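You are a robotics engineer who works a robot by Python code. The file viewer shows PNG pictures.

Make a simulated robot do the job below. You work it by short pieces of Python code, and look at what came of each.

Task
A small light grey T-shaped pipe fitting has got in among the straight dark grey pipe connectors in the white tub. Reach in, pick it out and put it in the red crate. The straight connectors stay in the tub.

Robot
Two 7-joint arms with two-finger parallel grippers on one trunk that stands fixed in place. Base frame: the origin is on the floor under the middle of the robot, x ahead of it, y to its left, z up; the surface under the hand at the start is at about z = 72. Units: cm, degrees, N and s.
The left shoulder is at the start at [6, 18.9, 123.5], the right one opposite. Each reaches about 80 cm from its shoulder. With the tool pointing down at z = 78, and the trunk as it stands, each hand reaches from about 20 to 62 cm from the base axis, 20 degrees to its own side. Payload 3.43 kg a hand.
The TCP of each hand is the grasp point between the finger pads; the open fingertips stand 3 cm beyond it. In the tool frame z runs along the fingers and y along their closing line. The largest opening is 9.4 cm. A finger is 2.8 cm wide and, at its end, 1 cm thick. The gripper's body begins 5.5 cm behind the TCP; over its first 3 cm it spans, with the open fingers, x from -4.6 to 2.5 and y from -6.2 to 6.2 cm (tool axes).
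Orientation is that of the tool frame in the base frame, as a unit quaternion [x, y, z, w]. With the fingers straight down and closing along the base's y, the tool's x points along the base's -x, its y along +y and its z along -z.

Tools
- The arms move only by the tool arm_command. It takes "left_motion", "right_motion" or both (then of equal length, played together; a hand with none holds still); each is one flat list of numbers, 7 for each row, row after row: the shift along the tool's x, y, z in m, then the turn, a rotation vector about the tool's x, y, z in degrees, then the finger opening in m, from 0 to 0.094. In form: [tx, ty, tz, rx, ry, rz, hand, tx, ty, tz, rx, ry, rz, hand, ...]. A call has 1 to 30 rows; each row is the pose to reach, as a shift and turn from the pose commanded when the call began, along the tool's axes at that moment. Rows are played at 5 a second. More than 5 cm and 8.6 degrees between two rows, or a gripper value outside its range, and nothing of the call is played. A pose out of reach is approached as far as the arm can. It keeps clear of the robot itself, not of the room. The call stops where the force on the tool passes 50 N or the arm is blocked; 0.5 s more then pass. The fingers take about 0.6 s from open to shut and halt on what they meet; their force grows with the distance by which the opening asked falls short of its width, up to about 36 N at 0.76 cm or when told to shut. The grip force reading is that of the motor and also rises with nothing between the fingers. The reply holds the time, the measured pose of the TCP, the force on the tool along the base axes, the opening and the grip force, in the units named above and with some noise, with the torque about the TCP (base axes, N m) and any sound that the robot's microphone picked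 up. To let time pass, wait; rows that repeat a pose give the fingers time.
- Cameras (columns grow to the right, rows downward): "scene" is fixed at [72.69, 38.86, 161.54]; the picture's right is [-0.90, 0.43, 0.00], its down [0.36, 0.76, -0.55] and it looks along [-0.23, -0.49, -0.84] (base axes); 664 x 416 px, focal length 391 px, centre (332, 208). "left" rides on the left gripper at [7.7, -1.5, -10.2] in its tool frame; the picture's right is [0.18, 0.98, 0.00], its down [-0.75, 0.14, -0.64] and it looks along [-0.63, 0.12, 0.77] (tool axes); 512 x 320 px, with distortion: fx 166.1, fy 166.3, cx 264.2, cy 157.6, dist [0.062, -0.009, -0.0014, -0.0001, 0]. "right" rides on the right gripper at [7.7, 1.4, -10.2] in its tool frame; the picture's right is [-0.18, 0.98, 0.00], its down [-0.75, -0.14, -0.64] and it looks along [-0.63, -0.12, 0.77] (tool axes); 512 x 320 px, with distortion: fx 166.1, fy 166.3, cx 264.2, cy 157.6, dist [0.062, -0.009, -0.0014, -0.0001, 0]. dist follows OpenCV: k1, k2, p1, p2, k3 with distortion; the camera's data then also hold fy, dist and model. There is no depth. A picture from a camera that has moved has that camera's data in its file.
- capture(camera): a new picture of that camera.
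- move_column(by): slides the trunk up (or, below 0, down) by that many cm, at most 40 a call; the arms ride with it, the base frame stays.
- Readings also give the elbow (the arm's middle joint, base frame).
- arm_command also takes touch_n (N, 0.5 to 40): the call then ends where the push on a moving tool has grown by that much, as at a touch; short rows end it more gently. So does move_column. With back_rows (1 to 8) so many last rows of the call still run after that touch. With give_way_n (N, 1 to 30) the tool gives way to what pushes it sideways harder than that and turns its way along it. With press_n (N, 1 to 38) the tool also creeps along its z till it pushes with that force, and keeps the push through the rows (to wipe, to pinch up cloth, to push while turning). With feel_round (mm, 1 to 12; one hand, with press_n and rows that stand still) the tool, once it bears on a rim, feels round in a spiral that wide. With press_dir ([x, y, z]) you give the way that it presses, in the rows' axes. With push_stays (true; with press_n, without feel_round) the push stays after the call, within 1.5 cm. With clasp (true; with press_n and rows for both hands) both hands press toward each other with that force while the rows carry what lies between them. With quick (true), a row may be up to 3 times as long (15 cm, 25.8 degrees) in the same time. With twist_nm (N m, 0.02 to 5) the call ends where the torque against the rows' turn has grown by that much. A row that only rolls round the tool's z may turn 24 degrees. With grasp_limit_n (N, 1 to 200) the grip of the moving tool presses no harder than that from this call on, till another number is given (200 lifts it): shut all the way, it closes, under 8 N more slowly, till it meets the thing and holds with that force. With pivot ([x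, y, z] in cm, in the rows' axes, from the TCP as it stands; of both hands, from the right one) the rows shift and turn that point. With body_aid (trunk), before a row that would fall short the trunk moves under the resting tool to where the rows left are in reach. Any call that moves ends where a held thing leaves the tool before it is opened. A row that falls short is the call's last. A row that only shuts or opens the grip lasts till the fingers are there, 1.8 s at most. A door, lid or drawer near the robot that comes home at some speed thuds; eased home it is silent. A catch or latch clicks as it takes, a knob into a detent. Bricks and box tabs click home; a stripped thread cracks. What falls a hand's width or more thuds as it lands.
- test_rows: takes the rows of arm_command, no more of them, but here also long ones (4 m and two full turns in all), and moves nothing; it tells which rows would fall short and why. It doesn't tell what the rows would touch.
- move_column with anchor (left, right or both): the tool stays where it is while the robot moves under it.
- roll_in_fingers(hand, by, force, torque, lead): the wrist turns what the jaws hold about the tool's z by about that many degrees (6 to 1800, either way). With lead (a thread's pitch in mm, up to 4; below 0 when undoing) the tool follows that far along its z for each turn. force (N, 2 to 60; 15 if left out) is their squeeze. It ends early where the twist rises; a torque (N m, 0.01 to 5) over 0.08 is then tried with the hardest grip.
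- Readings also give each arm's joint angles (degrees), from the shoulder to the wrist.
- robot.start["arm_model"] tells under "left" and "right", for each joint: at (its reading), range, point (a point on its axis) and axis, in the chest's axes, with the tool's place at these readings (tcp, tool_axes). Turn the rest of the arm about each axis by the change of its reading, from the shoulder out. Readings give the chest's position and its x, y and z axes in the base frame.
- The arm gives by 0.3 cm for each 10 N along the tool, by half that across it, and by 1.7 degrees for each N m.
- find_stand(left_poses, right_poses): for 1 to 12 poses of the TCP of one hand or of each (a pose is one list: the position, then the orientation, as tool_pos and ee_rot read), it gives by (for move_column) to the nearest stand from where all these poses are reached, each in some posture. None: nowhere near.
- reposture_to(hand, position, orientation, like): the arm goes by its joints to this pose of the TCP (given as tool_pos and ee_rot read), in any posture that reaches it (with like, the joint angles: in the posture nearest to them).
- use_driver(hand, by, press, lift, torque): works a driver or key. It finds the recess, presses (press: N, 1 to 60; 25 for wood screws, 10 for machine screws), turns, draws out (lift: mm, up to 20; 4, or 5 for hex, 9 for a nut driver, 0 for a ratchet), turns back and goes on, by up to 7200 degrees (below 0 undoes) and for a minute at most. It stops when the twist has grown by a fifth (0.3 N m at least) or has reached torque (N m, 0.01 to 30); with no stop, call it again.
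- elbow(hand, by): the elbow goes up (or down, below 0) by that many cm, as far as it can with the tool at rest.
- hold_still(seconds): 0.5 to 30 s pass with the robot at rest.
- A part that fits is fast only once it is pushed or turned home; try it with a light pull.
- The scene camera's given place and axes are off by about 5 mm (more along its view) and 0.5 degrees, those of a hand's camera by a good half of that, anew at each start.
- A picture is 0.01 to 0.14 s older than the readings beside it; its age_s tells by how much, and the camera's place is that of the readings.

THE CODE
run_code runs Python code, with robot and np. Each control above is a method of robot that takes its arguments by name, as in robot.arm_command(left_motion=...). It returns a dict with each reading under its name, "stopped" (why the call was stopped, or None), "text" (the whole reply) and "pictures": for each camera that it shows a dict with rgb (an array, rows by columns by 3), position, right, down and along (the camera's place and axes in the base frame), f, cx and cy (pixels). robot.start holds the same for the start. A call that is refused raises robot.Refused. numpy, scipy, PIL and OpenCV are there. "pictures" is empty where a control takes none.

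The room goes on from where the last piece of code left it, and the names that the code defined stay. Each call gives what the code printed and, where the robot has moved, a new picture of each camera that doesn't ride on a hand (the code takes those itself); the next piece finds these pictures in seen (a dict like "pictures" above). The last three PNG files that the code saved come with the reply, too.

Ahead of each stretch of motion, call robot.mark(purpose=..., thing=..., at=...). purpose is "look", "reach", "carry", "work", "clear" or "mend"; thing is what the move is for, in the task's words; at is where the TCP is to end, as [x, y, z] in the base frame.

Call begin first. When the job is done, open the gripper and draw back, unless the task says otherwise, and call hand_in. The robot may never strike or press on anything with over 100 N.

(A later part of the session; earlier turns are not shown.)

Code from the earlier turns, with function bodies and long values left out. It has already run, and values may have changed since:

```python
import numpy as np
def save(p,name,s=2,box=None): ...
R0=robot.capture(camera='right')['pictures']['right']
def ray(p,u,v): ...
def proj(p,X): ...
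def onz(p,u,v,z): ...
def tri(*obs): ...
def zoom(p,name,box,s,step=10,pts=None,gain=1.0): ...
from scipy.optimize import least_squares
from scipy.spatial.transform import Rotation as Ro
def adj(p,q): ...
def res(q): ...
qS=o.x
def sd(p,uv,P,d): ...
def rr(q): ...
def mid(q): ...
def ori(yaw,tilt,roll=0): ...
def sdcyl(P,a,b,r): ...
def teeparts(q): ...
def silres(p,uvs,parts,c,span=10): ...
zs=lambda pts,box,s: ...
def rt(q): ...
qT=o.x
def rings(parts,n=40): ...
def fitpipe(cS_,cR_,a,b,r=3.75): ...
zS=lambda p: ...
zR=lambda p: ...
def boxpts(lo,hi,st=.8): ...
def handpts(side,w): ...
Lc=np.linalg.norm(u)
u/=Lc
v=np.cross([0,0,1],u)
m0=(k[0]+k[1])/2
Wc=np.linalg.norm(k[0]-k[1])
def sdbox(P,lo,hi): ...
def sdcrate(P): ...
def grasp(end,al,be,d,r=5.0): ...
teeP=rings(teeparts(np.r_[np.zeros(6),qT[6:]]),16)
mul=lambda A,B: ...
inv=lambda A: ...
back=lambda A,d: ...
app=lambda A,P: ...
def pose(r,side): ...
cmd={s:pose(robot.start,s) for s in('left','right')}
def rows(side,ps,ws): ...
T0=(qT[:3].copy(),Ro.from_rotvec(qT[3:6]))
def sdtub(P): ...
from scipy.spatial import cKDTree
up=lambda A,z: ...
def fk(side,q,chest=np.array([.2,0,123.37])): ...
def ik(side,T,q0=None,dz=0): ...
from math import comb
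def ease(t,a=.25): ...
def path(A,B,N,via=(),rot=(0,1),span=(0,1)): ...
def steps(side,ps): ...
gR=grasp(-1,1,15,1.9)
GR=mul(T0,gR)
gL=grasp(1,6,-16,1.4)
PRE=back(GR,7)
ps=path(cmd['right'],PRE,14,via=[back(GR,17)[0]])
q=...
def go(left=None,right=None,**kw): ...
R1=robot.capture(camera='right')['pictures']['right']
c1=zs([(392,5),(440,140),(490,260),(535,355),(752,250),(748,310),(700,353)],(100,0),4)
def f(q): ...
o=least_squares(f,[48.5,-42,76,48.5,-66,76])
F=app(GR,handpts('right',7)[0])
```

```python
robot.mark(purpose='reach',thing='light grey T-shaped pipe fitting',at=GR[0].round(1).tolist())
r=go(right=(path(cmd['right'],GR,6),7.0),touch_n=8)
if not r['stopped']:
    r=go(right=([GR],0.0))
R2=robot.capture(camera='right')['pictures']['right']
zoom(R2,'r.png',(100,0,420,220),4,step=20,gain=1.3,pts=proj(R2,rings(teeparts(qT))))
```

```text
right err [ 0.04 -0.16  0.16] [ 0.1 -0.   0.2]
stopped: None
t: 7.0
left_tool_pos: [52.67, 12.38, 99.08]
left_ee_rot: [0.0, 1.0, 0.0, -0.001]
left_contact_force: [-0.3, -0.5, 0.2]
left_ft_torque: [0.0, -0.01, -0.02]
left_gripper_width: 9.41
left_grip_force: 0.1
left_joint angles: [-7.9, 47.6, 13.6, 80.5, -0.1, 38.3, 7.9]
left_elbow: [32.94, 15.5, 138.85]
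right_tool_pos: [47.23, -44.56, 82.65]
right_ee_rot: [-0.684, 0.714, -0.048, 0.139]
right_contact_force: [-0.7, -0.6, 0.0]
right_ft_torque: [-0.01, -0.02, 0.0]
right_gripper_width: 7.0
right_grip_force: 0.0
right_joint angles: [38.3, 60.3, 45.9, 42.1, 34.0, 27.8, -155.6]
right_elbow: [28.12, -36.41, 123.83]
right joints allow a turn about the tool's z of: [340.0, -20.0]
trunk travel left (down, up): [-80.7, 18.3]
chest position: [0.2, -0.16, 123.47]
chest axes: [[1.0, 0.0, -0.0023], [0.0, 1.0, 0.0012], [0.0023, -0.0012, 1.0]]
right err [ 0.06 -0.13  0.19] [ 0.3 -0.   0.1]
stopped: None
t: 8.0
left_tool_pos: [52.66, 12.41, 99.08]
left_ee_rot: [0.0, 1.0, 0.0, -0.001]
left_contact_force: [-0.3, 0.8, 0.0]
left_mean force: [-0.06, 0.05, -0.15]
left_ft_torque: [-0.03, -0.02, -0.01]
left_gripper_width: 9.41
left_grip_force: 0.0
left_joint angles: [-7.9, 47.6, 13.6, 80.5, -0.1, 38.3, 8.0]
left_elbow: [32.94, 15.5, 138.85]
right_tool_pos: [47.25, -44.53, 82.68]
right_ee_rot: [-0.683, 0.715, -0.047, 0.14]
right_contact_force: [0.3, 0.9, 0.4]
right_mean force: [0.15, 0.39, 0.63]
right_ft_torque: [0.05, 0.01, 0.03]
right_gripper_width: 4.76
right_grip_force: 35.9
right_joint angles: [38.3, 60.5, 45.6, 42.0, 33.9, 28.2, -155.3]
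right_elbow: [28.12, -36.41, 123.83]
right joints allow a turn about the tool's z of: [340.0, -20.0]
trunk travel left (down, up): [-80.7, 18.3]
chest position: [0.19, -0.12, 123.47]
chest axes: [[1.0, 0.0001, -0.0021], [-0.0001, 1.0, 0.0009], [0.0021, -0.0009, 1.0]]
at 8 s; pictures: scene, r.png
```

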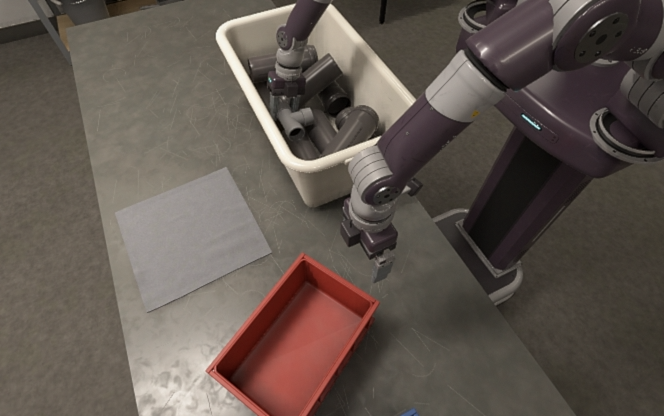

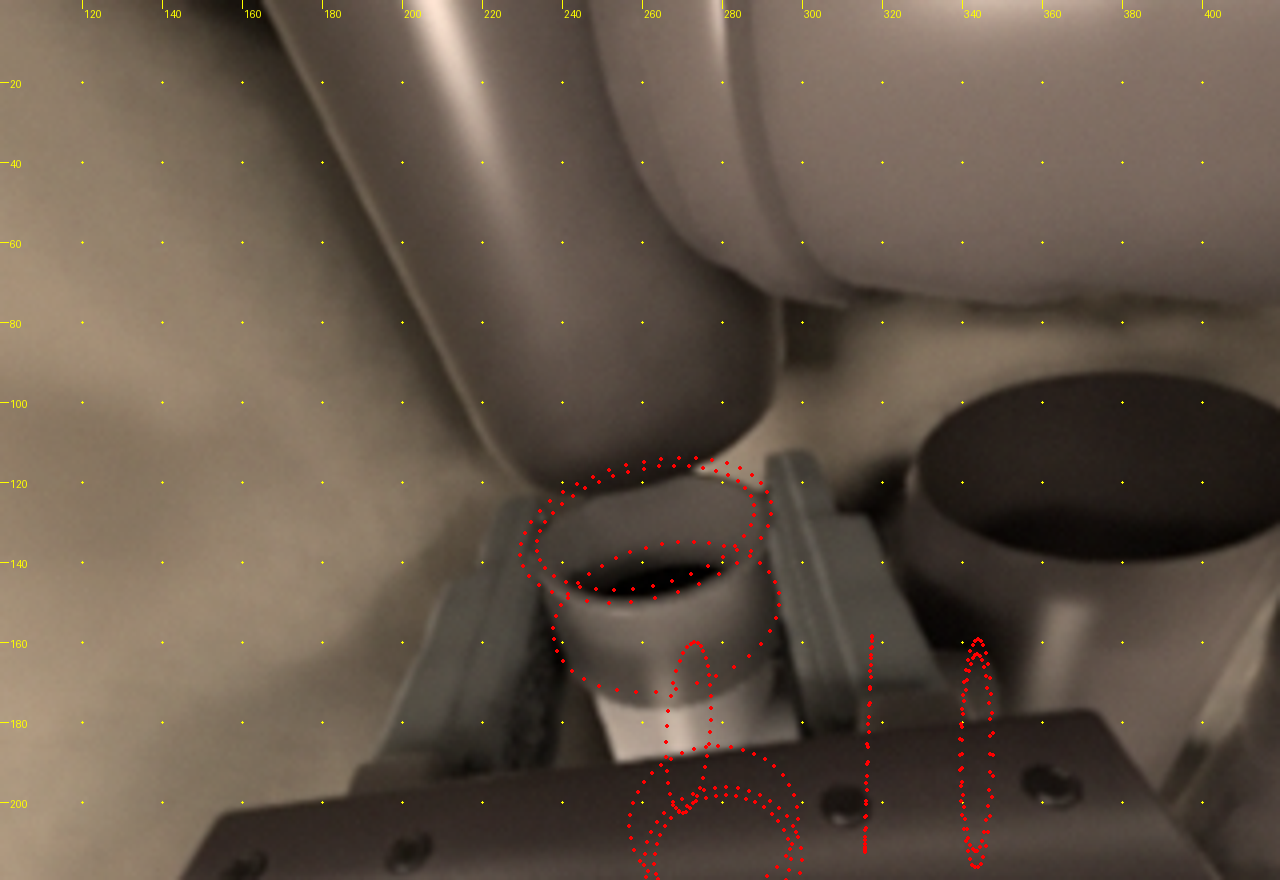

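```python
gRm=mul(inv(T0),pose(r,'right'));print(gRm[0],gR[0])
qr=np.array(r['right_joint angles']);ql=np.array(r['left_joint angles'])
def armline(side,q):
    E,p=fk(side,q);return np.vstack([np.linspace(p[3],p[5],20),np.linspace(p[5],p[6],5)])
hR=np.vstack(handpts('right',7));hL=np.vstack(handpts('left',7))
for al in(6,8):
    g=grasp(1,al,-16,1.4);print(al,[round(cKDTree(app(gRm,hR)).query(app(back(g,d),hL))[0].min(),2) for d in(0,2,4,7)],[round(cKDTree(app(back(gRm,d),hR)).query(app(g,hL))[0].min(),2) for d in(2,4,7)])
for x in(46,50):
 for hd in(105,120,135):
  for ro in(0,-6):
    T=(np.array([x,1,101.]),Ro.from_euler('z',hd-90,degrees=True)*Ro.from_euler('y',ro,degrees=True))
    a,_=ik('right',mul(T,gRm),qr);a2,_=ik('right',back(mul(T,gRm),11),a);b,_=ik('left',mul(T,gL),ql);b2,_=ik('left',back(mul(T,gL),7),ql)
    print(x,hd,ro,a[4:].round(),a2[4:].round(),b[4:].round(),b2[4:].round(),cKDTree(armline('right',a)).query(armline('left',b))[0].min().round(1))
```

```text
[-0.2246262  -5.12684052  1.26426642] [-0.28465759 -5.01919765  1.06235658]
6 [np.float64(2.0), np.float64(2.31), np.float64(2.99), np.float64(4.59)] [np.float64(2.16), np.float64(2.73), np.float64(3.98)]
8 [np.float64(2.28), np.float64(2.68), np.float64(3.38), np.float64(5.0)] [np.float64(2.46), np.float64(3.04), np.float64(4.29)]
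46 105 0 [  0.  21. -86.] [  0.  33. -86.] [ 16.  51. -74.] [ 15.  55. -73.] 14.4
46 105 -6 [ -2.  13. -83.] [ -1.  24. -84.] [ 15.  43. -73.] [ 12.  53. -71.] 14.4
46 120 0 [  12.   22. -113.] [   9.   34. -110.] [ 22.  45. -64.] [ 18.  55. -62.] 14.4
46 120 -6 [  29.   12. -130.] [  17.   23. -120.] [ 19.  38. -61.] [ 15.  47. -58.] 14.4
46 135 0 [  18.   28. -134.] [  14.   39. -131.] [ 27.  38. -55.] [ 23.  48. -51.] 14.4
46 135 -6 [  32.   22. -149.] [  24.   32. -142.] [ 22.  32. -49.] [ 18.  41. -45.] 14.3
50 105 0 [  1.  26. -88.] [  1.  37. -88.] [ 15.  55. -73.] [ 14.  55. -73.] 14.3
50 105 -6 [  1.  16. -88.] [  1.  26. -88.] [ 13.  49. -72.] [ 12.  55. -71.] 14.4
50 120 0 [  10.   28. -112.] [   8.   39. -111.] [ 19.  51. -62.] [ 18.  55. -62.] 14.4
50 120 -6 [  21.   19. -123.] [  15.   28. -119.] [ 16.  43. -59.] [ 14.  52. -58.] 14.4
50 135 0 [  16.   34. -132.] [  13.   44. -131.] [ 24.  44. -52.] [ 21.  53. -49.] 14.4
50 135 -6 [  27.   27. -144.] [  22.   36. -141.] [ 19.  37. -46.] [ 16.  46. -44.] 14.4
at 8 s; pictures: none, as the robot has not moved
```

```python
TH=(np.array([45,1,103.]),Ro.from_euler('z',45,degrees=True));gL=grasp(1,7,-16,1.4)
HR=mul(TH,gRm);HLp=mul(TH,gL);N=26
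pr=path(cmd['right'],HR,N,via=[(44,-46,98),(44,-44,110),(46,-22,106)],rot=(.25,1))
pl=path(cmd['left'],back(HLp,7),N,via=[(48,12,109)],span=(.35,.9))
print(steps('right',pr),steps('left',pl))
def sdrim(P):return sdbox(P,[20,-14,70],[58,-9.5,96.8])
a,b=qr,ql
for A,B in zip(pr,pl):
    a,e=ik('right',A,a);b,e2=ik('left',B,b);tp=app(mul(A,inv(gRm)),teeP);P=np.vstack([app(A,np.vstack(handpts('right',4.8))),tp])
    print(A[0].round(1),a[4:].round(),b[4:].round(),round(e+e2,2),'wall',sdtub(P)[0],'rim',round(sdrim(P).min(),1),'gap',cKDTree(P).query(app(B,hL))[0].min().round(1),cKDTree(armline('right',a)).query(armline('left',b))[0].min().round(1))
wl=np.interp(np.arange(N),[12,18],[9.4,7.2])
print(robot.test_rows(left_motion=rows('left',pl,wl),right_motion=rows('right',pr,0))['text'])
```

```text
(np.float64(3.83), np.float64(2.97)) (np.float64(1.77), np.float64(4.02))
[ 47.1 -44.4  82.7] [  33.   28. -154.] [ 0. 39.  8.] 0.0 wall 1.8 rim 18.7 gap 42.8 52.4
[ 47.  -44.5  83.5] [  33.   28. -154.] [ 0. 39.  8.] 0.0 wall 2.0 rim 18.8 gap 42.7 52.4
[ 46.8 -44.6  84.7] [  33.   28. -154.] [ 0. 39.  8.] 0.0 wall 2.4 rim 18.9 gap 42.5 52.3
[ 46.5 -44.7  86.3] [  32.   29. -154.] [ 0. 39.  8.] 0.0 wall 2.9 rim 19.0 gap 42.2 52.2
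[ 46.1 -44.8  88.4] [  32.   29. -154.] [ 0. 39.  8.] 0.0 wall 3.5 rim 19.1 gap 41.9 52.0
[ 45.8 -44.7  90.7] [  31.   30. -153.] [ 0. 39.  8.] 0.0 wall 4.2 rim 19.0 gap 41.5 51.6
[ 45.4 -44.4  93.3] [  30.   31. -152.] [ 0. 39.  8.] 0.0 wall 4.8 rim 18.7 gap 40.9 51.1
[ 45.1 -43.9  95.7] [  29.   32. -152.] [ 0. 39.  8.] 0.0 wall 5.4 rim 18.2 gap 40.1 50.4
[ 45.  -43.   97.9] [  28.   33. -152.] [ 0. 39.  8.] 0.0 wall 5.8 rim 17.3 gap 39.1 49.6
[ 44.9 -41.9  99.8] [  28.   34. -152.] [ 0. 39.  7.] 0.0 wall 5.9 rim 16.2 gap 37.9 48.8
[ 44.8 -40.4 101.5] [  27.   35. -153.] [ 2. 39.  4.] 0.0 wall 6.3 rim 14.9 gap 36.4 47.9
[ 44.9 -38.6 102.8] [  27.   35. -154.] [ 4. 39. -2.] 0.0 wall 7.0 rim 13.4 gap 34.5 46.9
[ 45.  -36.4 103.9] [  26.   35. -154.] [ 6. 40. -8.] 0.0 wall 7.6 rim 11.7 gap 32.1 45.8
[ 45.1 -34.  104.8] [  26.   35. -153.] [  8.  40. -13.] 0.0 wall 8.0 rim 10.0 gap 29.2 44.5
[ 45.4 -31.2 105.4] [  26.   34. -153.] [ 11.  41. -19.] 0.0 wall 8.4 rim 8.2 gap 26.0 43.1
[ 45.6 -28.2 105.7] [  26.   33. -151.] [ 13.  42. -24.] 0.0 wall 8.5 rim 6.7 gap 22.5 41.6
[ 46.  -24.9 105.9] [  25.   32. -149.] [ 15.  43. -29.] 0.0 wall 8.5 rim 5.9 gap 18.8 40.0
[ 46.3 -21.3 105.8] [  25.   30. -147.] [ 16.  44. -33.] 0.0 wall 8.2 rim 5.7 gap 14.8 36.5
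[ 46.7 -17.6 105.6] [  24.   29. -143.] [ 18.  45. -38.] 0.0 wall 7.9 rim 5.4 gap 10.7 32.4
[ 47.1 -13.8 105.3] [  22.   28. -139.] [ 20.  46. -42.] 0.0 wall 7.5 rim 4.8 gap 7.0 28.3
[ 47.5 -10.4 105. ] [  21.   28. -136.] [ 21.  47. -46.] 0.0 wall 7.0 rim 4.4 gap 4.4 24.8
[ 47.9  -7.7 104.7] [  19.   28. -134.] [ 23.  48. -50.] 0.0 wall 6.7 rim 4.1 gap 3.5 22.0
[ 48.1  -5.5 104.5] [  18.   28. -133.] [ 23.  48. -51.] 0.0 wall 6.4 rim 4.1 gap 3.6 19.9
[ 48.3  -4.  104.4] [  18.   29. -133.] [ 23.  48. -51.] 0.0 wall 6.2 rim 4.7 gap 3.8 18.4
[ 48.4  -3.1 104.3] [  17.   29. -132.] [ 23.  48. -51.] 0.0 wall 6.1 rim 5.2 gap 4.0 17.6
[ 48.5  -2.8 104.3] [  17.   29. -132.] [ 23.  48. -51.] 0.0 wall 6.1 rim 5.4 gap 4.1 17.3
every row is in reach
at 8 s; pictures: scene
```

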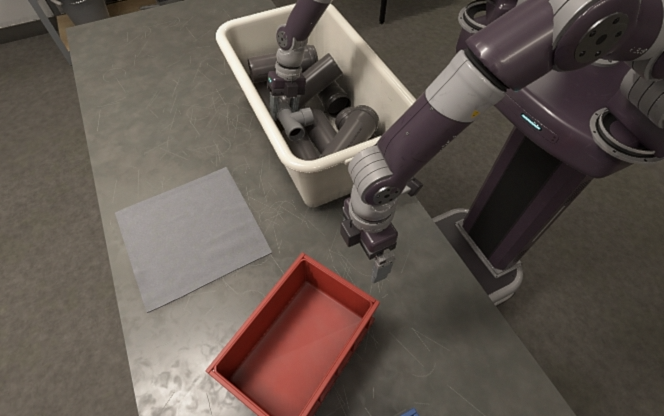

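```python
robot.mark(purpose='carry',thing='light grey T-shaped pipe fitting',at=HR[0].round(1).tolist())
r=go(left=(pl,wl),right=(pr,0.0))
R3=robot.capture(camera='right')['pictures']['right'];L3=robot.capture(camera='left')['pictures']['left'];S3=adj(robot.capture(camera='scene')['pictures']['scene'],qS)
Tn=mul(pose(r,'right'),inv(gRm));teeD=rings(teeparts(np.r_[np.zeros(6),qT[6:]])[2:],40)
zoom(R3,'r.png',(160,60,380,220),4,step=20,gain=1.2,pts=proj(R3,app(Tn,teeD)))
zoom(L3,'l.png',(160,50,380,220),6,step=20,gain=1.2,pts=proj(L3,app(Tn,teeD)))
zoom(S3,'s.png',(300,90,440,230),7,step=20,gain=1.3,pts=proj(S3,app(Tn,teeD)))
```

```text
left err [-0.11  0.07  0.06] [ 0.  -0.   0.2]
right err [ 0.15 -0.23  0.01] [-0.2 -0.1  0.1]
stopped: None
t: 14.2
left_tool_pos: [42.28, 7.01, 111.27]
left_ee_rot: [0.369, 0.917, -0.151, 0.003]
left_contact_force: [0.3, -0.2, 0.1]
left_ft_torque: [-0.01, 0.01, 0.01]
left_gripper_width: 7.18
left_grip_force: 0.0
left_joint angles: [-9.1, 21.2, 16.3, 100.7, 23.2, 47.8, -51.3]
left_elbow: [23.78, 15.97, 148.4]
right_tool_pos: [48.62, -3.01, 104.27]
right_ee_rot: [0.917, -0.377, 0.041, -0.124]
right_contact_force: [-0.7, 1.3, -0.9]
right_ft_torque: [-0.03, -0.03, 0.0]
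right_gripper_width: 4.76
right_grip_force: 35.8
right_joint angles: [-17.0, 15.8, 49.6, 73.3, 16.3, 29.5, -131.6]
right_elbow: [25.26, -12.88, 142.28]
left joints allow a turn about the tool's z of: [120.0, -220.0]
right joints allow a turn about the tool's z of: [310.0, -40.0]
trunk travel left (down, up): [-80.7, 18.3]
chest position: [0.32, 0.12, 123.45]
chest axes: [[1.0, 0.0, -0.0018], [0.0, 1.0, -0.0001], [0.0018, 0.0001, 1.0]]
at 14 s; pictures: scene, r.png, l.png, s.png
```

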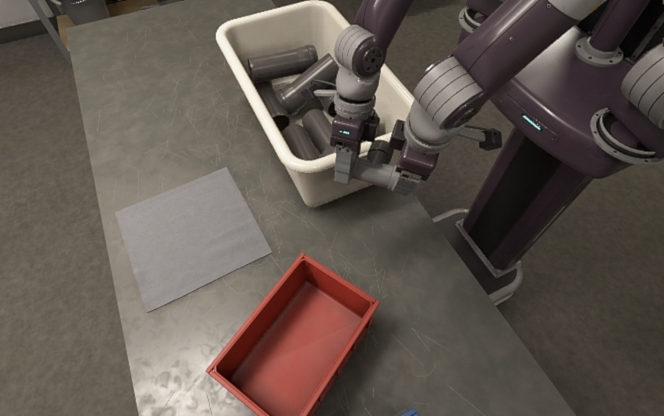

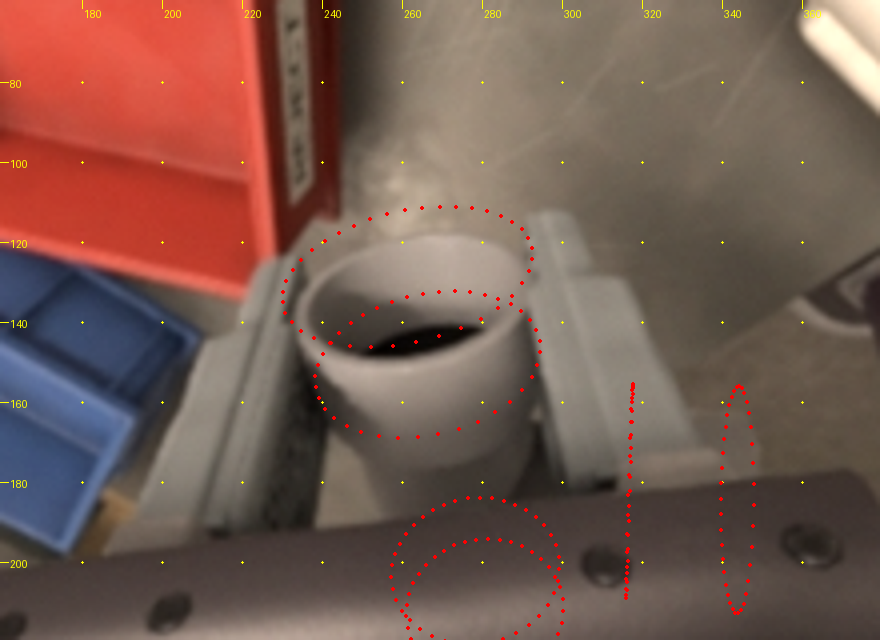

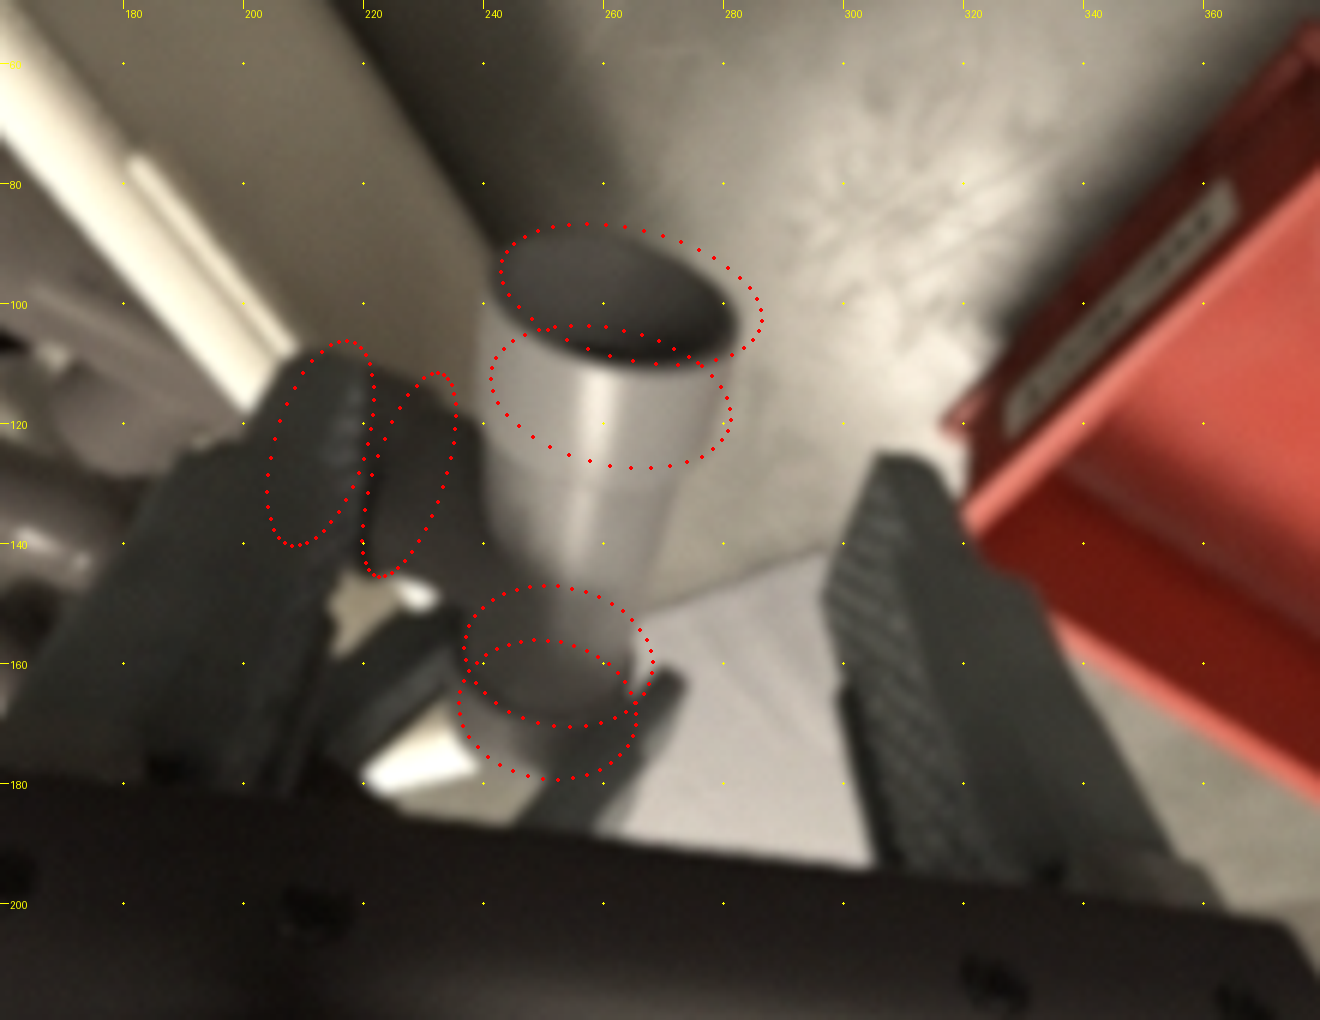

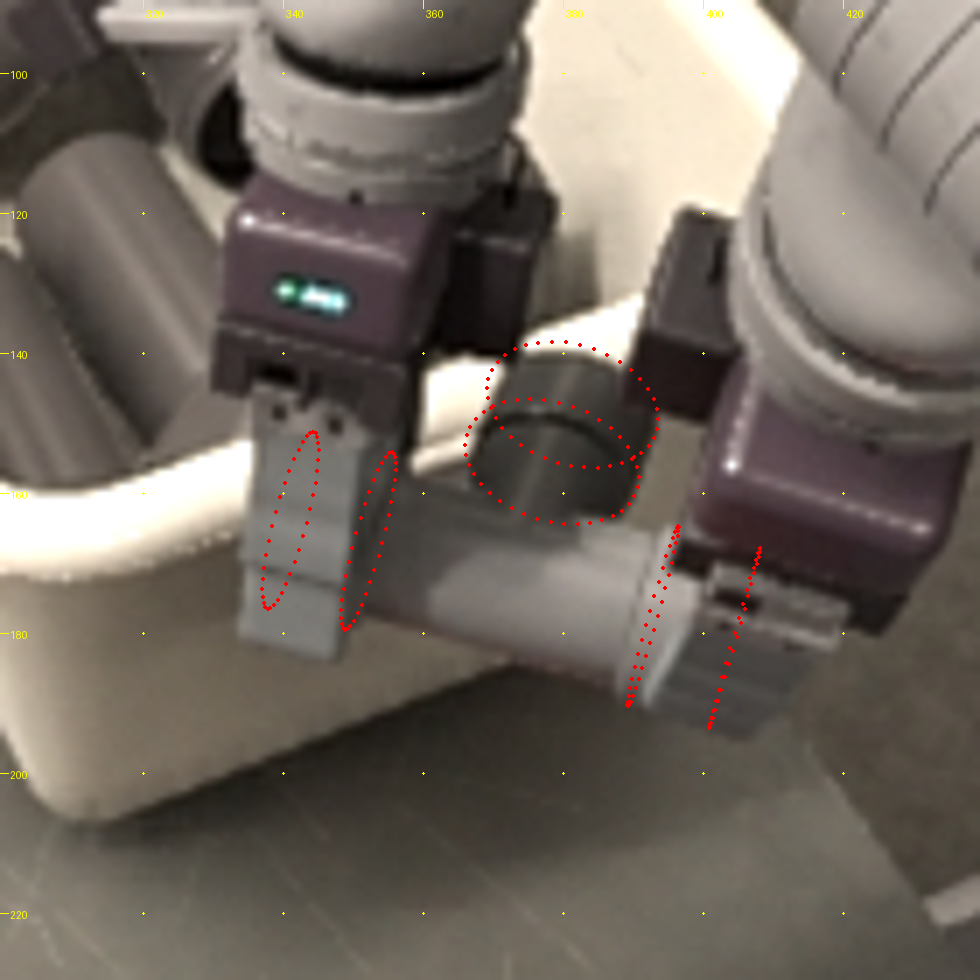

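```python
Tn=(Tn[0]+cmd['left'][1].apply([0,-.22,0]),Tn[1])
HLp=mul(Tn,grasp(1,7,-16,1.55));print(HLp[0])
robot.mark(purpose='reach',thing='light grey T-shaped pipe fitting',at=HLp[0].round(1).tolist())
r=go(left=(path(cmd['left'],HLp,6),7.2),touch_n=6)
if not r['stopped'] and np.linalg.norm(pose(r,'left')[0]-HLp[0])<.5:
    r=go(left=([HLp],0.0))
L4=robot.capture(camera='left')['pictures']['left'];S4=adj(robot.capture(camera='scene')['pictures']['scene'],qS)
zoom(L4,'l.png',(160,50,380,220),5,step=20,gain=1.2,pts=proj(L4,app(Tn,teeD)))
zoom(S4,'s.png',(300,90,440,230),6,step=20,gain=1.3,pts=proj(S4,app(Tn,teeD)))
```

```text
[ 41.6122877    4.55551217 104.41343219]
left err [-0.22 -0.19  0.1 ] [ 0.  -0.1  0. ]
stopped: None
t: 17.4
left_tool_pos: [41.39, 4.37, 104.51]
left_ee_rot: [0.37, 0.917, -0.152, 0.005]
left_contact_force: [-0.2, 0.0, -0.9]
left_ft_torque: [-0.03, 0.0, -0.02]
left_gripper_width: 7.18
left_grip_force: 0.0
left_joint angles: [-13.0, 26.7, 22.0, 100.2, 29.6, 37.0, -55.6]
left_elbow: [26.86, 14.33, 145.67]
right_tool_pos: [48.63, -3.02, 104.27]
right_ee_rot: [0.916, -0.378, 0.041, -0.124]
right_contact_force: [-0.1, -0.4, -1.4]
right_ft_torque: [-0.01, -0.05, 0.02]
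right_gripper_width: 4.76
right_grip_force: 35.6
right_joint angles: [-17.0, 15.7, 49.5, 73.3, 16.3, 29.5, -131.6]
right_elbow: [25.26, -12.88, 142.28]
left joints allow a turn about the tool's z of: [120.0, -230.0]
trunk travel left (down, up): [-80.7, 18.3]
chest position: [0.33, 0.11, 123.45]
chest axes: [[1.0, 0.0, -0.0019], [0.0, 1.0, 0.0], [0.0019, 0.0, 1.0]]
left err [ 0.03 -0.04  0.22] [ 0.2 -0.2  0.2]
stopped: None
t: 18.6
left_tool_pos: [41.64, 4.52, 104.63]
left_ee_rot: [0.368, 0.917, -0.15, 0.006]
left_contact_force: [-1.2, 4.1, -0.2]
left_mean force: [0.72, 2.71, 0.09]
left_ft_torque: [0.28, -0.09, 0.04]
left_gripper_width: 4.76
left_grip_force: 35.7
left_joint angles: [-12.9, 26.7, 22.0, 100.2, 29.4, 36.9, -55.3]
left_elbow: [26.86, 14.33, 145.67]
right_tool_pos: [48.47, -3.1, 104.33]
right_ee_rot: [0.919, -0.373, 0.04, -0.123]
right_contact_force: [-0.6, -2.5, -0.7]
right_mean force: [-0.72, -2.64, -0.9]
right_ft_torque: [-0.26, 0.13, 0.21]
right_gripper_width: 4.74
right_grip_force: 35.5
right_joint angles: [-16.9, 15.8, 49.5, 73.3, 16.2, 29.7, -132.1]
right_elbow: [25.26, -12.88, 142.28]
left joints allow a turn about the tool's z of: [120.0, -230.0]
trunk travel left (down, up): [-80.7, 18.3]
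chest position: [0.33, 0.12, 123.45]
chest axes: [[1.0, 0.0, -0.0019], [0.0, 1.0, -0.0001], [0.0019, 0.0001, 1.0]]
at 19 s; pictures: scene, l.png, s.png
```

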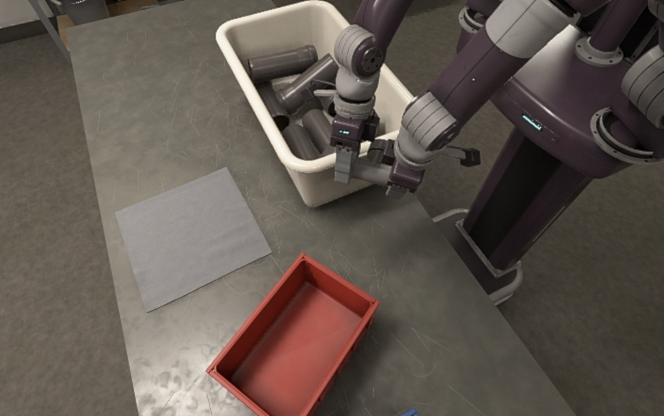

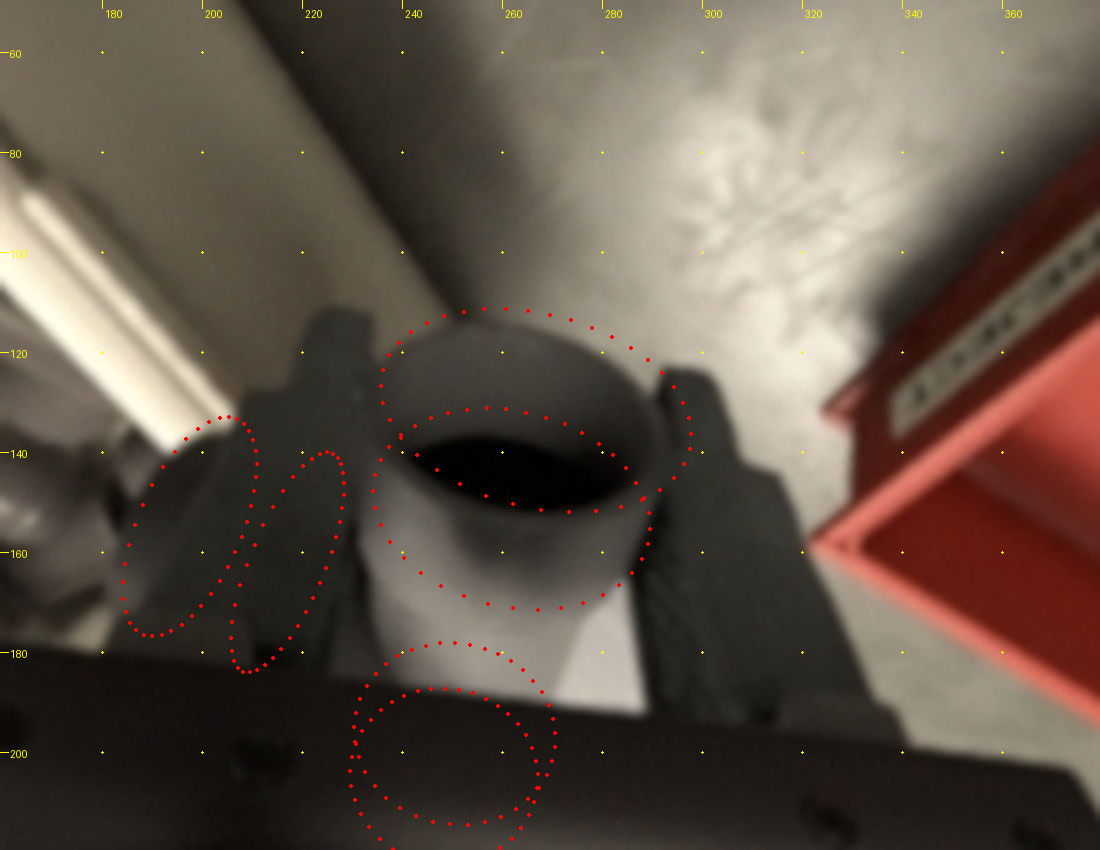

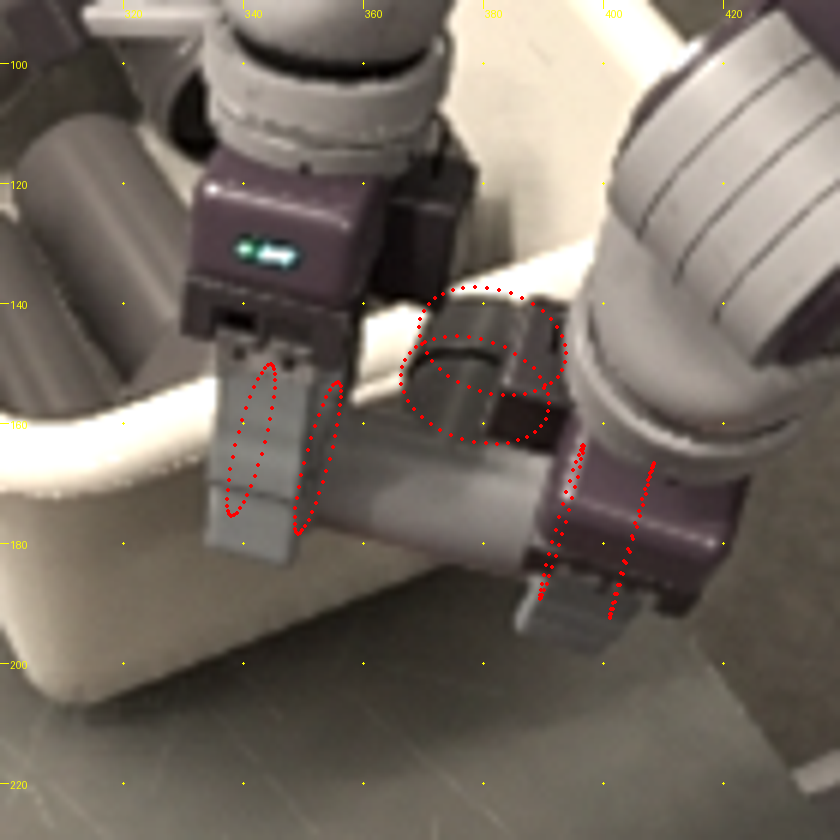

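```python
gLm=grasp(1,7,-16,1.4,r=5.1)
A=cmd['right'];E=(np.array([46,-19,115.]),A[1])
pr=[A]+path(A,E,9,via=[app(A,[3.5,0,-8])])
print(steps('right',pr));a=np.array(r['right_joint angles'])
LP=np.vstack([app(pose(r,'left'),np.vstack(handpts('left',4.8))),app(Tn,teeP)])
for p in pr:
    a,e=ik('right',p,a);print(p[0].round(1),a.round(),round(e,2),cKDTree(LP).query(app(p,np.vstack(handpts('right',7.6))))[0].min().round(1))
t=robot.test_rows(right_motion=rows('right',pr,7.6))['text'];print(t)
if 'every row' in t:
    robot.mark(purpose='clear',thing='light grey T-shaped pipe fitting',at=E[0].tolist())
    r=go(right=(pr,7.6))
    L5=robot.capture(camera='left')['pictures']['left'];S5=adj(robot.capture(camera='scene')['pictures']['scene'],qS)
    Tn=mul(pose(r,'left'),inv(gLm))
    zoom(L5,'l.png',(160,50,380,220),4,step=20,gain=1.2,pts=proj(L5,app(Tn,teeD)))
    zoom(S5,'s.png',(300,90,440,230),6,step=20,gain=1.3,pts=proj(S5,app(Tn,teeD)))
```

```text
(np.float64(3.38), np.float64(0.0))
[ 48.5  -2.8 104.3] [ -17.   16.   49.   73.   17.   30. -132.] 0.0 1.0
[ 48.5  -3.1 104.8] [ -17.   16.   49.   73.   16.   30. -132.] 0.0 1.1
[ 48.7  -4.  106.2] [ -15.   14.   48.   74.   16.   32. -133.] 0.0 1.1
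[ 48.7  -5.7 108.2] [ -13.   11.   48.   75.   16.   35. -134.] 0.0 1.7
[ 48.6  -7.7 110. ] [ -10.    9.   47.   76.   16.   37. -137.] 0.0 2.8
[ 48.2 -10.1 111.5] [  -7.    6.   47.   78.   16.   40. -140.] 0.0 4.7
[ 47.6 -12.9 112.9] [  -3.    3.   46.   80.   17.   42. -144.] 0.0 7.2
[ 46.9 -15.9 114.1] [   2.    0.   46.   81.   17.   44. -148.] 0.0 9.8
[ 46.2 -18.2 114.8] [   5.   -1.   46.   82.   17.   46. -152.] 0.0 11.8
[ 46. -19. 115.] [   7.   -2.   46.   82.   18.   46. -153.] 0.0 12.5
every row is in reach
right err [-0.07 -0.09  0.07] [ 0.2 -0.2  0.1]
stopped: None
t: 21.7
left_tool_pos: [41.46, 4.5, 104.52]
left_ee_rot: [0.367, 0.918, -0.151, 0.006]
left_contact_force: [-0.3, 0.4, -0.6]
left_ft_torque: [0.06, -0.03, -0.01]
left_gripper_width: 4.76
left_grip_force: 35.4
left_joint angles: [-13.0, 26.8, 22.0, 100.1, 29.5, 37.0, -55.4]
left_elbow: [26.72, 14.14, 145.6]
right_tool_pos: [45.93, -19.09, 115.07]
right_ee_rot: [0.917, -0.377, 0.04, -0.127]
right_contact_force: [0.7, 0.3, -0.7]
right_ft_torque: [0.01, -0.02, -0.02]
right_gripper_width: 7.66
right_grip_force: 0.1
right_joint angles: [6.7, -2.5, 46.1, 83.2, 17.8, 46.0, -153.5]
right_elbow: [19.1, -20.45, 148.37]
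right joints allow a turn about the tool's z of: [320.0, -20.0]
trunk travel left (down, up): [-80.7, 18.3]
chest position: [0.22, -0.03, 123.36]
chest axes: [[1.0, 0.0, -0.0016], [0.0, 1.0, 0.0004], [0.0016, -0.0004, 1.0]]
at 22 s; pictures: scene, l.png, s.png
```

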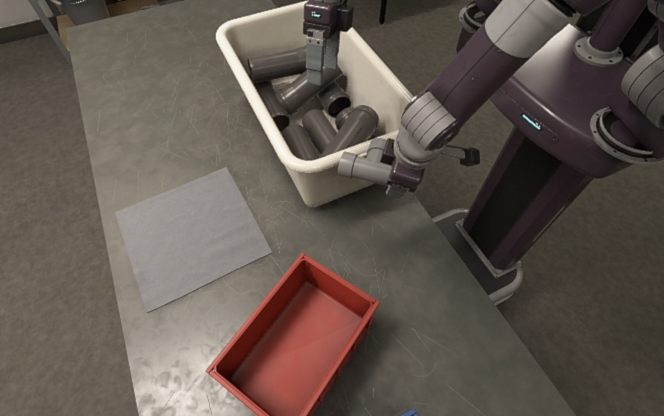

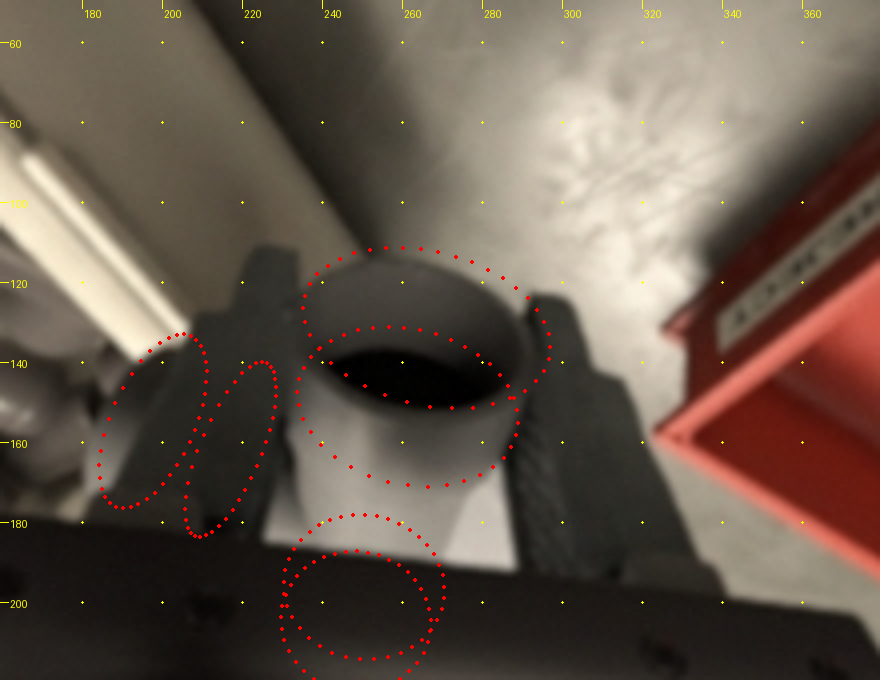

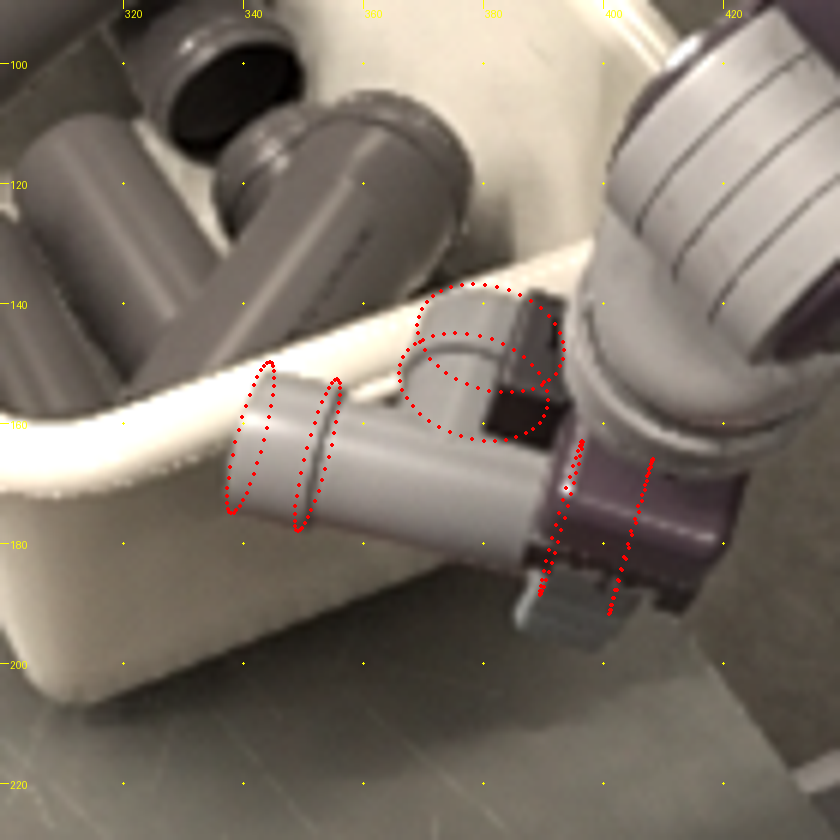

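```python
loc=[app(gLm,h) for h in handpts('left',6.4)]+[teeP];bb=[]
for hd in range(210,245,5):
    Rt=Ro.from_euler('z',hd-90,degrees=True);L_=[Rt.apply(x) for x in loc]
    for s in np.arange(12,17,.5):
        for l in np.arange(-1,2.1,.25):
            c=m0+u*s+v*l+[0,0,74.7];cl_=[sdcrate(x+c) for x in L_]
            wr=Rt.apply(app(gLm,[0,0,-20.5]))+c;rho=np.hypot(wr[0]-6,wr[1]-19)
            if rho<54:bb.append((float(round(min(cl_),2)),hd,float(s),float(l),float(round(rho,1)),np.round(cl_,1).tolist()))
bb.sort(reverse=True);print(*bb[:5],sep='\n')
_,hd,s,l,_,_=bb[0]
TP=(m0+u*s+v*l+[0,0,74.8],Ro.from_euler('z',hd-90,degrees=True));PL=mul(TP,gLm);print(PL[0])
pl=path(cmd['left'],up(PL,13),14,via=[PL[0]+[-1,0,25]]);print(steps('left',pl));b=np.array(r['left_joint angles'])
for p in pl:
    b,e=ik('left',p,b);P=np.vstack([app(p,hL),app(mul(p,inv(gLm)),teeP)]);print(p[0].round(1),b.round(),round(e,2),round(sdcrate(P),1),round(sdrim(P).min(),1))
print(ik('left',up(PL,-1),b,dz=-10.5))
print(robot.test_rows(left_motion=rows('left',pl+[up(PL,9)],0))['text'])
```

```text
(1.2, 220, 14.0, 0.0, 52.7, [2.7, 1.2, 1.2, 1.4])
(1.2, 220, 13.5, 0.0, 52.2, [2.7, 1.2, 1.6, 1.4])
(1.18, 220, 14.0, -0.25, 52.8, [2.5, 1.4, 1.2, 1.2])
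(1.18, 220, 13.5, -0.25, 52.4, [2.5, 1.4, 1.6, 1.2])
(1.08, 225, 14.0, 0.5, 52.5, [2.8, 1.2, 1.1, 1.9])
[64.08833005 13.31294699 76.32655456]
(np.float64(3.67), np.float64(7.4))
[ 42.2   4.8 104.3] [-12.  28.  21.  98.  29.  38. -54.] 0.0 19.7 6.1
[ 43.9   5.5 104.1] [-11.  31.  21.  96.  29.  38. -51.] 0.0 18.3 6.5
[ 46.6   6.6 103.5] [ -9.  34.  19.  92.  29.  38. -46.] 0.0 16.4 7.3
[ 49.9   7.9 102.7] [ -6.  39.  17.  87.  29.  39. -40.] 0.0 14.9 8.5
[ 52.9   9.1 101.6] [ -5.  44.  15.  81.  28.  39. -33.] 0.0 13.6 10.0
[ 55.6  10.2 100.5] [ -3.  50.  13.  76.  27.  39. -26.] 0.0 12.4 12.0
[58.  11.1 99.1] [ -2.  54.  11.  71.  26.  39. -19.] 0.0 11.1 13.8
[59.9 11.9 97.6] [ -2.  59.  10.  67.  25.  38. -11.] 0.0 9.8 15.6
[61.5 12.5 95.9] [-2. 64.  9. 63. 23. 36. -3.] 0.0 8.1 17.0
[62.7 12.9 94.1] [-2. 68.  7. 60. 22. 34.  6.] 0.0 6.3 17.9
[63.5 13.2 92.1] [-2. 72.  7. 57. 20. 32. 15.] 0.0 4.4 18.0
[63.9 13.3 90.6] [-3. 74.  6. 56. 17. 30. 24.] 0.0 3.1 16.6
[64.1 13.3 89.7] [-3. 76.  6. 55. 15. 28. 30.] 0.0 2.5 15.7
[64.1 13.3 89.3] [-3. 76.  6. 55. 14. 28. 32.] 0.0 2.4 15.4
(array([-3.20137493, 82.48117883,  4.83833514, 49.90725137, 14.49170035,
       27.49782482, 32.21307461]), np.float64(0.0002000597781400247))
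every row is in reach
at 22 s; pictures: scene
```

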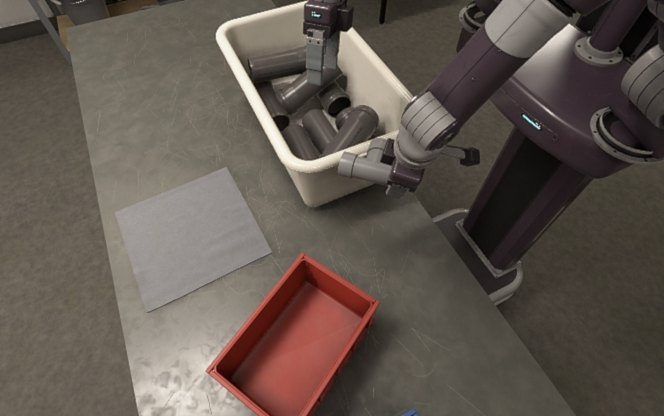

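```python
TP=(m0+u*13.5+v*0+[0,0,74.8],Ro.from_euler('z',220-90,degrees=True));PL=mul(TP,gLm)
pl=path(cmd['left'],up(PL,13),14,via=[PL[0]+[-1,0,25]])
robot.mark(purpose='carry',thing='light grey T-shaped pipe fitting',at=PL[0].round(1).tolist())
r=go(left=(pl,0.0))
L6=robot.capture(camera='left')['pictures']['left'];S6=adj(robot.capture(camera='scene')['pictures']['scene'],qS);R6=robot.capture(camera='right')['pictures']['right']
Tn=mul(pose(r,'left'),inv(gLm))
def rect(t,z):
    c=[m0+u*a+v*b+[0,0,z] for a,b in((t,-Wc/2+t),(Lc-t,-Wc/2+t),(Lc-t,Wc/2-t),(t,Wc/2-t))]
    return np.vstack([np.linspace(c[i],c[(i+1)%4],30) for i in range(4)])
zoom(L6,'l.png',(0,0,512,240),3,step=40,gain=1.2,pts=proj(L6,np.vstack([rect(1.3,83.6),rect(1.3,72.3)])).clip(-1000,1000))
zoom(S6,'s.png',(190,216,400,416),5,step=20,gain=1.2,pts=proj(S6,app(Tn,teeD)))
```

```text
left err [-0.19  0.    0.12] [-0.1  0.   0.2]
stopped: None
t: 24.8
left_tool_pos: [63.46, 13.07, 89.45]
left_ee_rot: [-0.348, 0.925, -0.11, 0.104]
left_contact_force: [0.4, -0.6, 0.2]
left_ft_torque: [-0.03, 0.04, 0.01]
left_gripper_width: 4.76
left_grip_force: 35.7
left_joint angles: [-3.4, 73.0, 8.0, 57.8, 15.5, 25.8, 31.5]
left_elbow: [36.96, 17.23, 127.38]
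right_tool_pos: [46.03, -18.98, 115.15]
right_ee_rot: [0.916, -0.378, 0.04, -0.127]
right_contact_force: [0.0, -0.4, 0.1]
right_ft_torque: [0.0, 0.0, 0.01]
right_gripper_width: 7.66
right_grip_force: 0.0
right_joint angles: [6.6, -2.6, 46.1, 83.3, 17.8, 46.0, -153.4]
right_elbow: [18.74, -20.6, 148.58]
left joints allow a turn about the tool's z of: [200.0, -140.0]
trunk travel left (down, up): [-80.7, 18.3]
chest position: [0.29, -0.02, 123.49]
chest axes: [[1.0, 0.0, -0.0023], [0.0, 1.0, 0.0002], [0.0023, -0.0002, 1.0]]
at 25 s; pictures: scene, l.png, s.png
```

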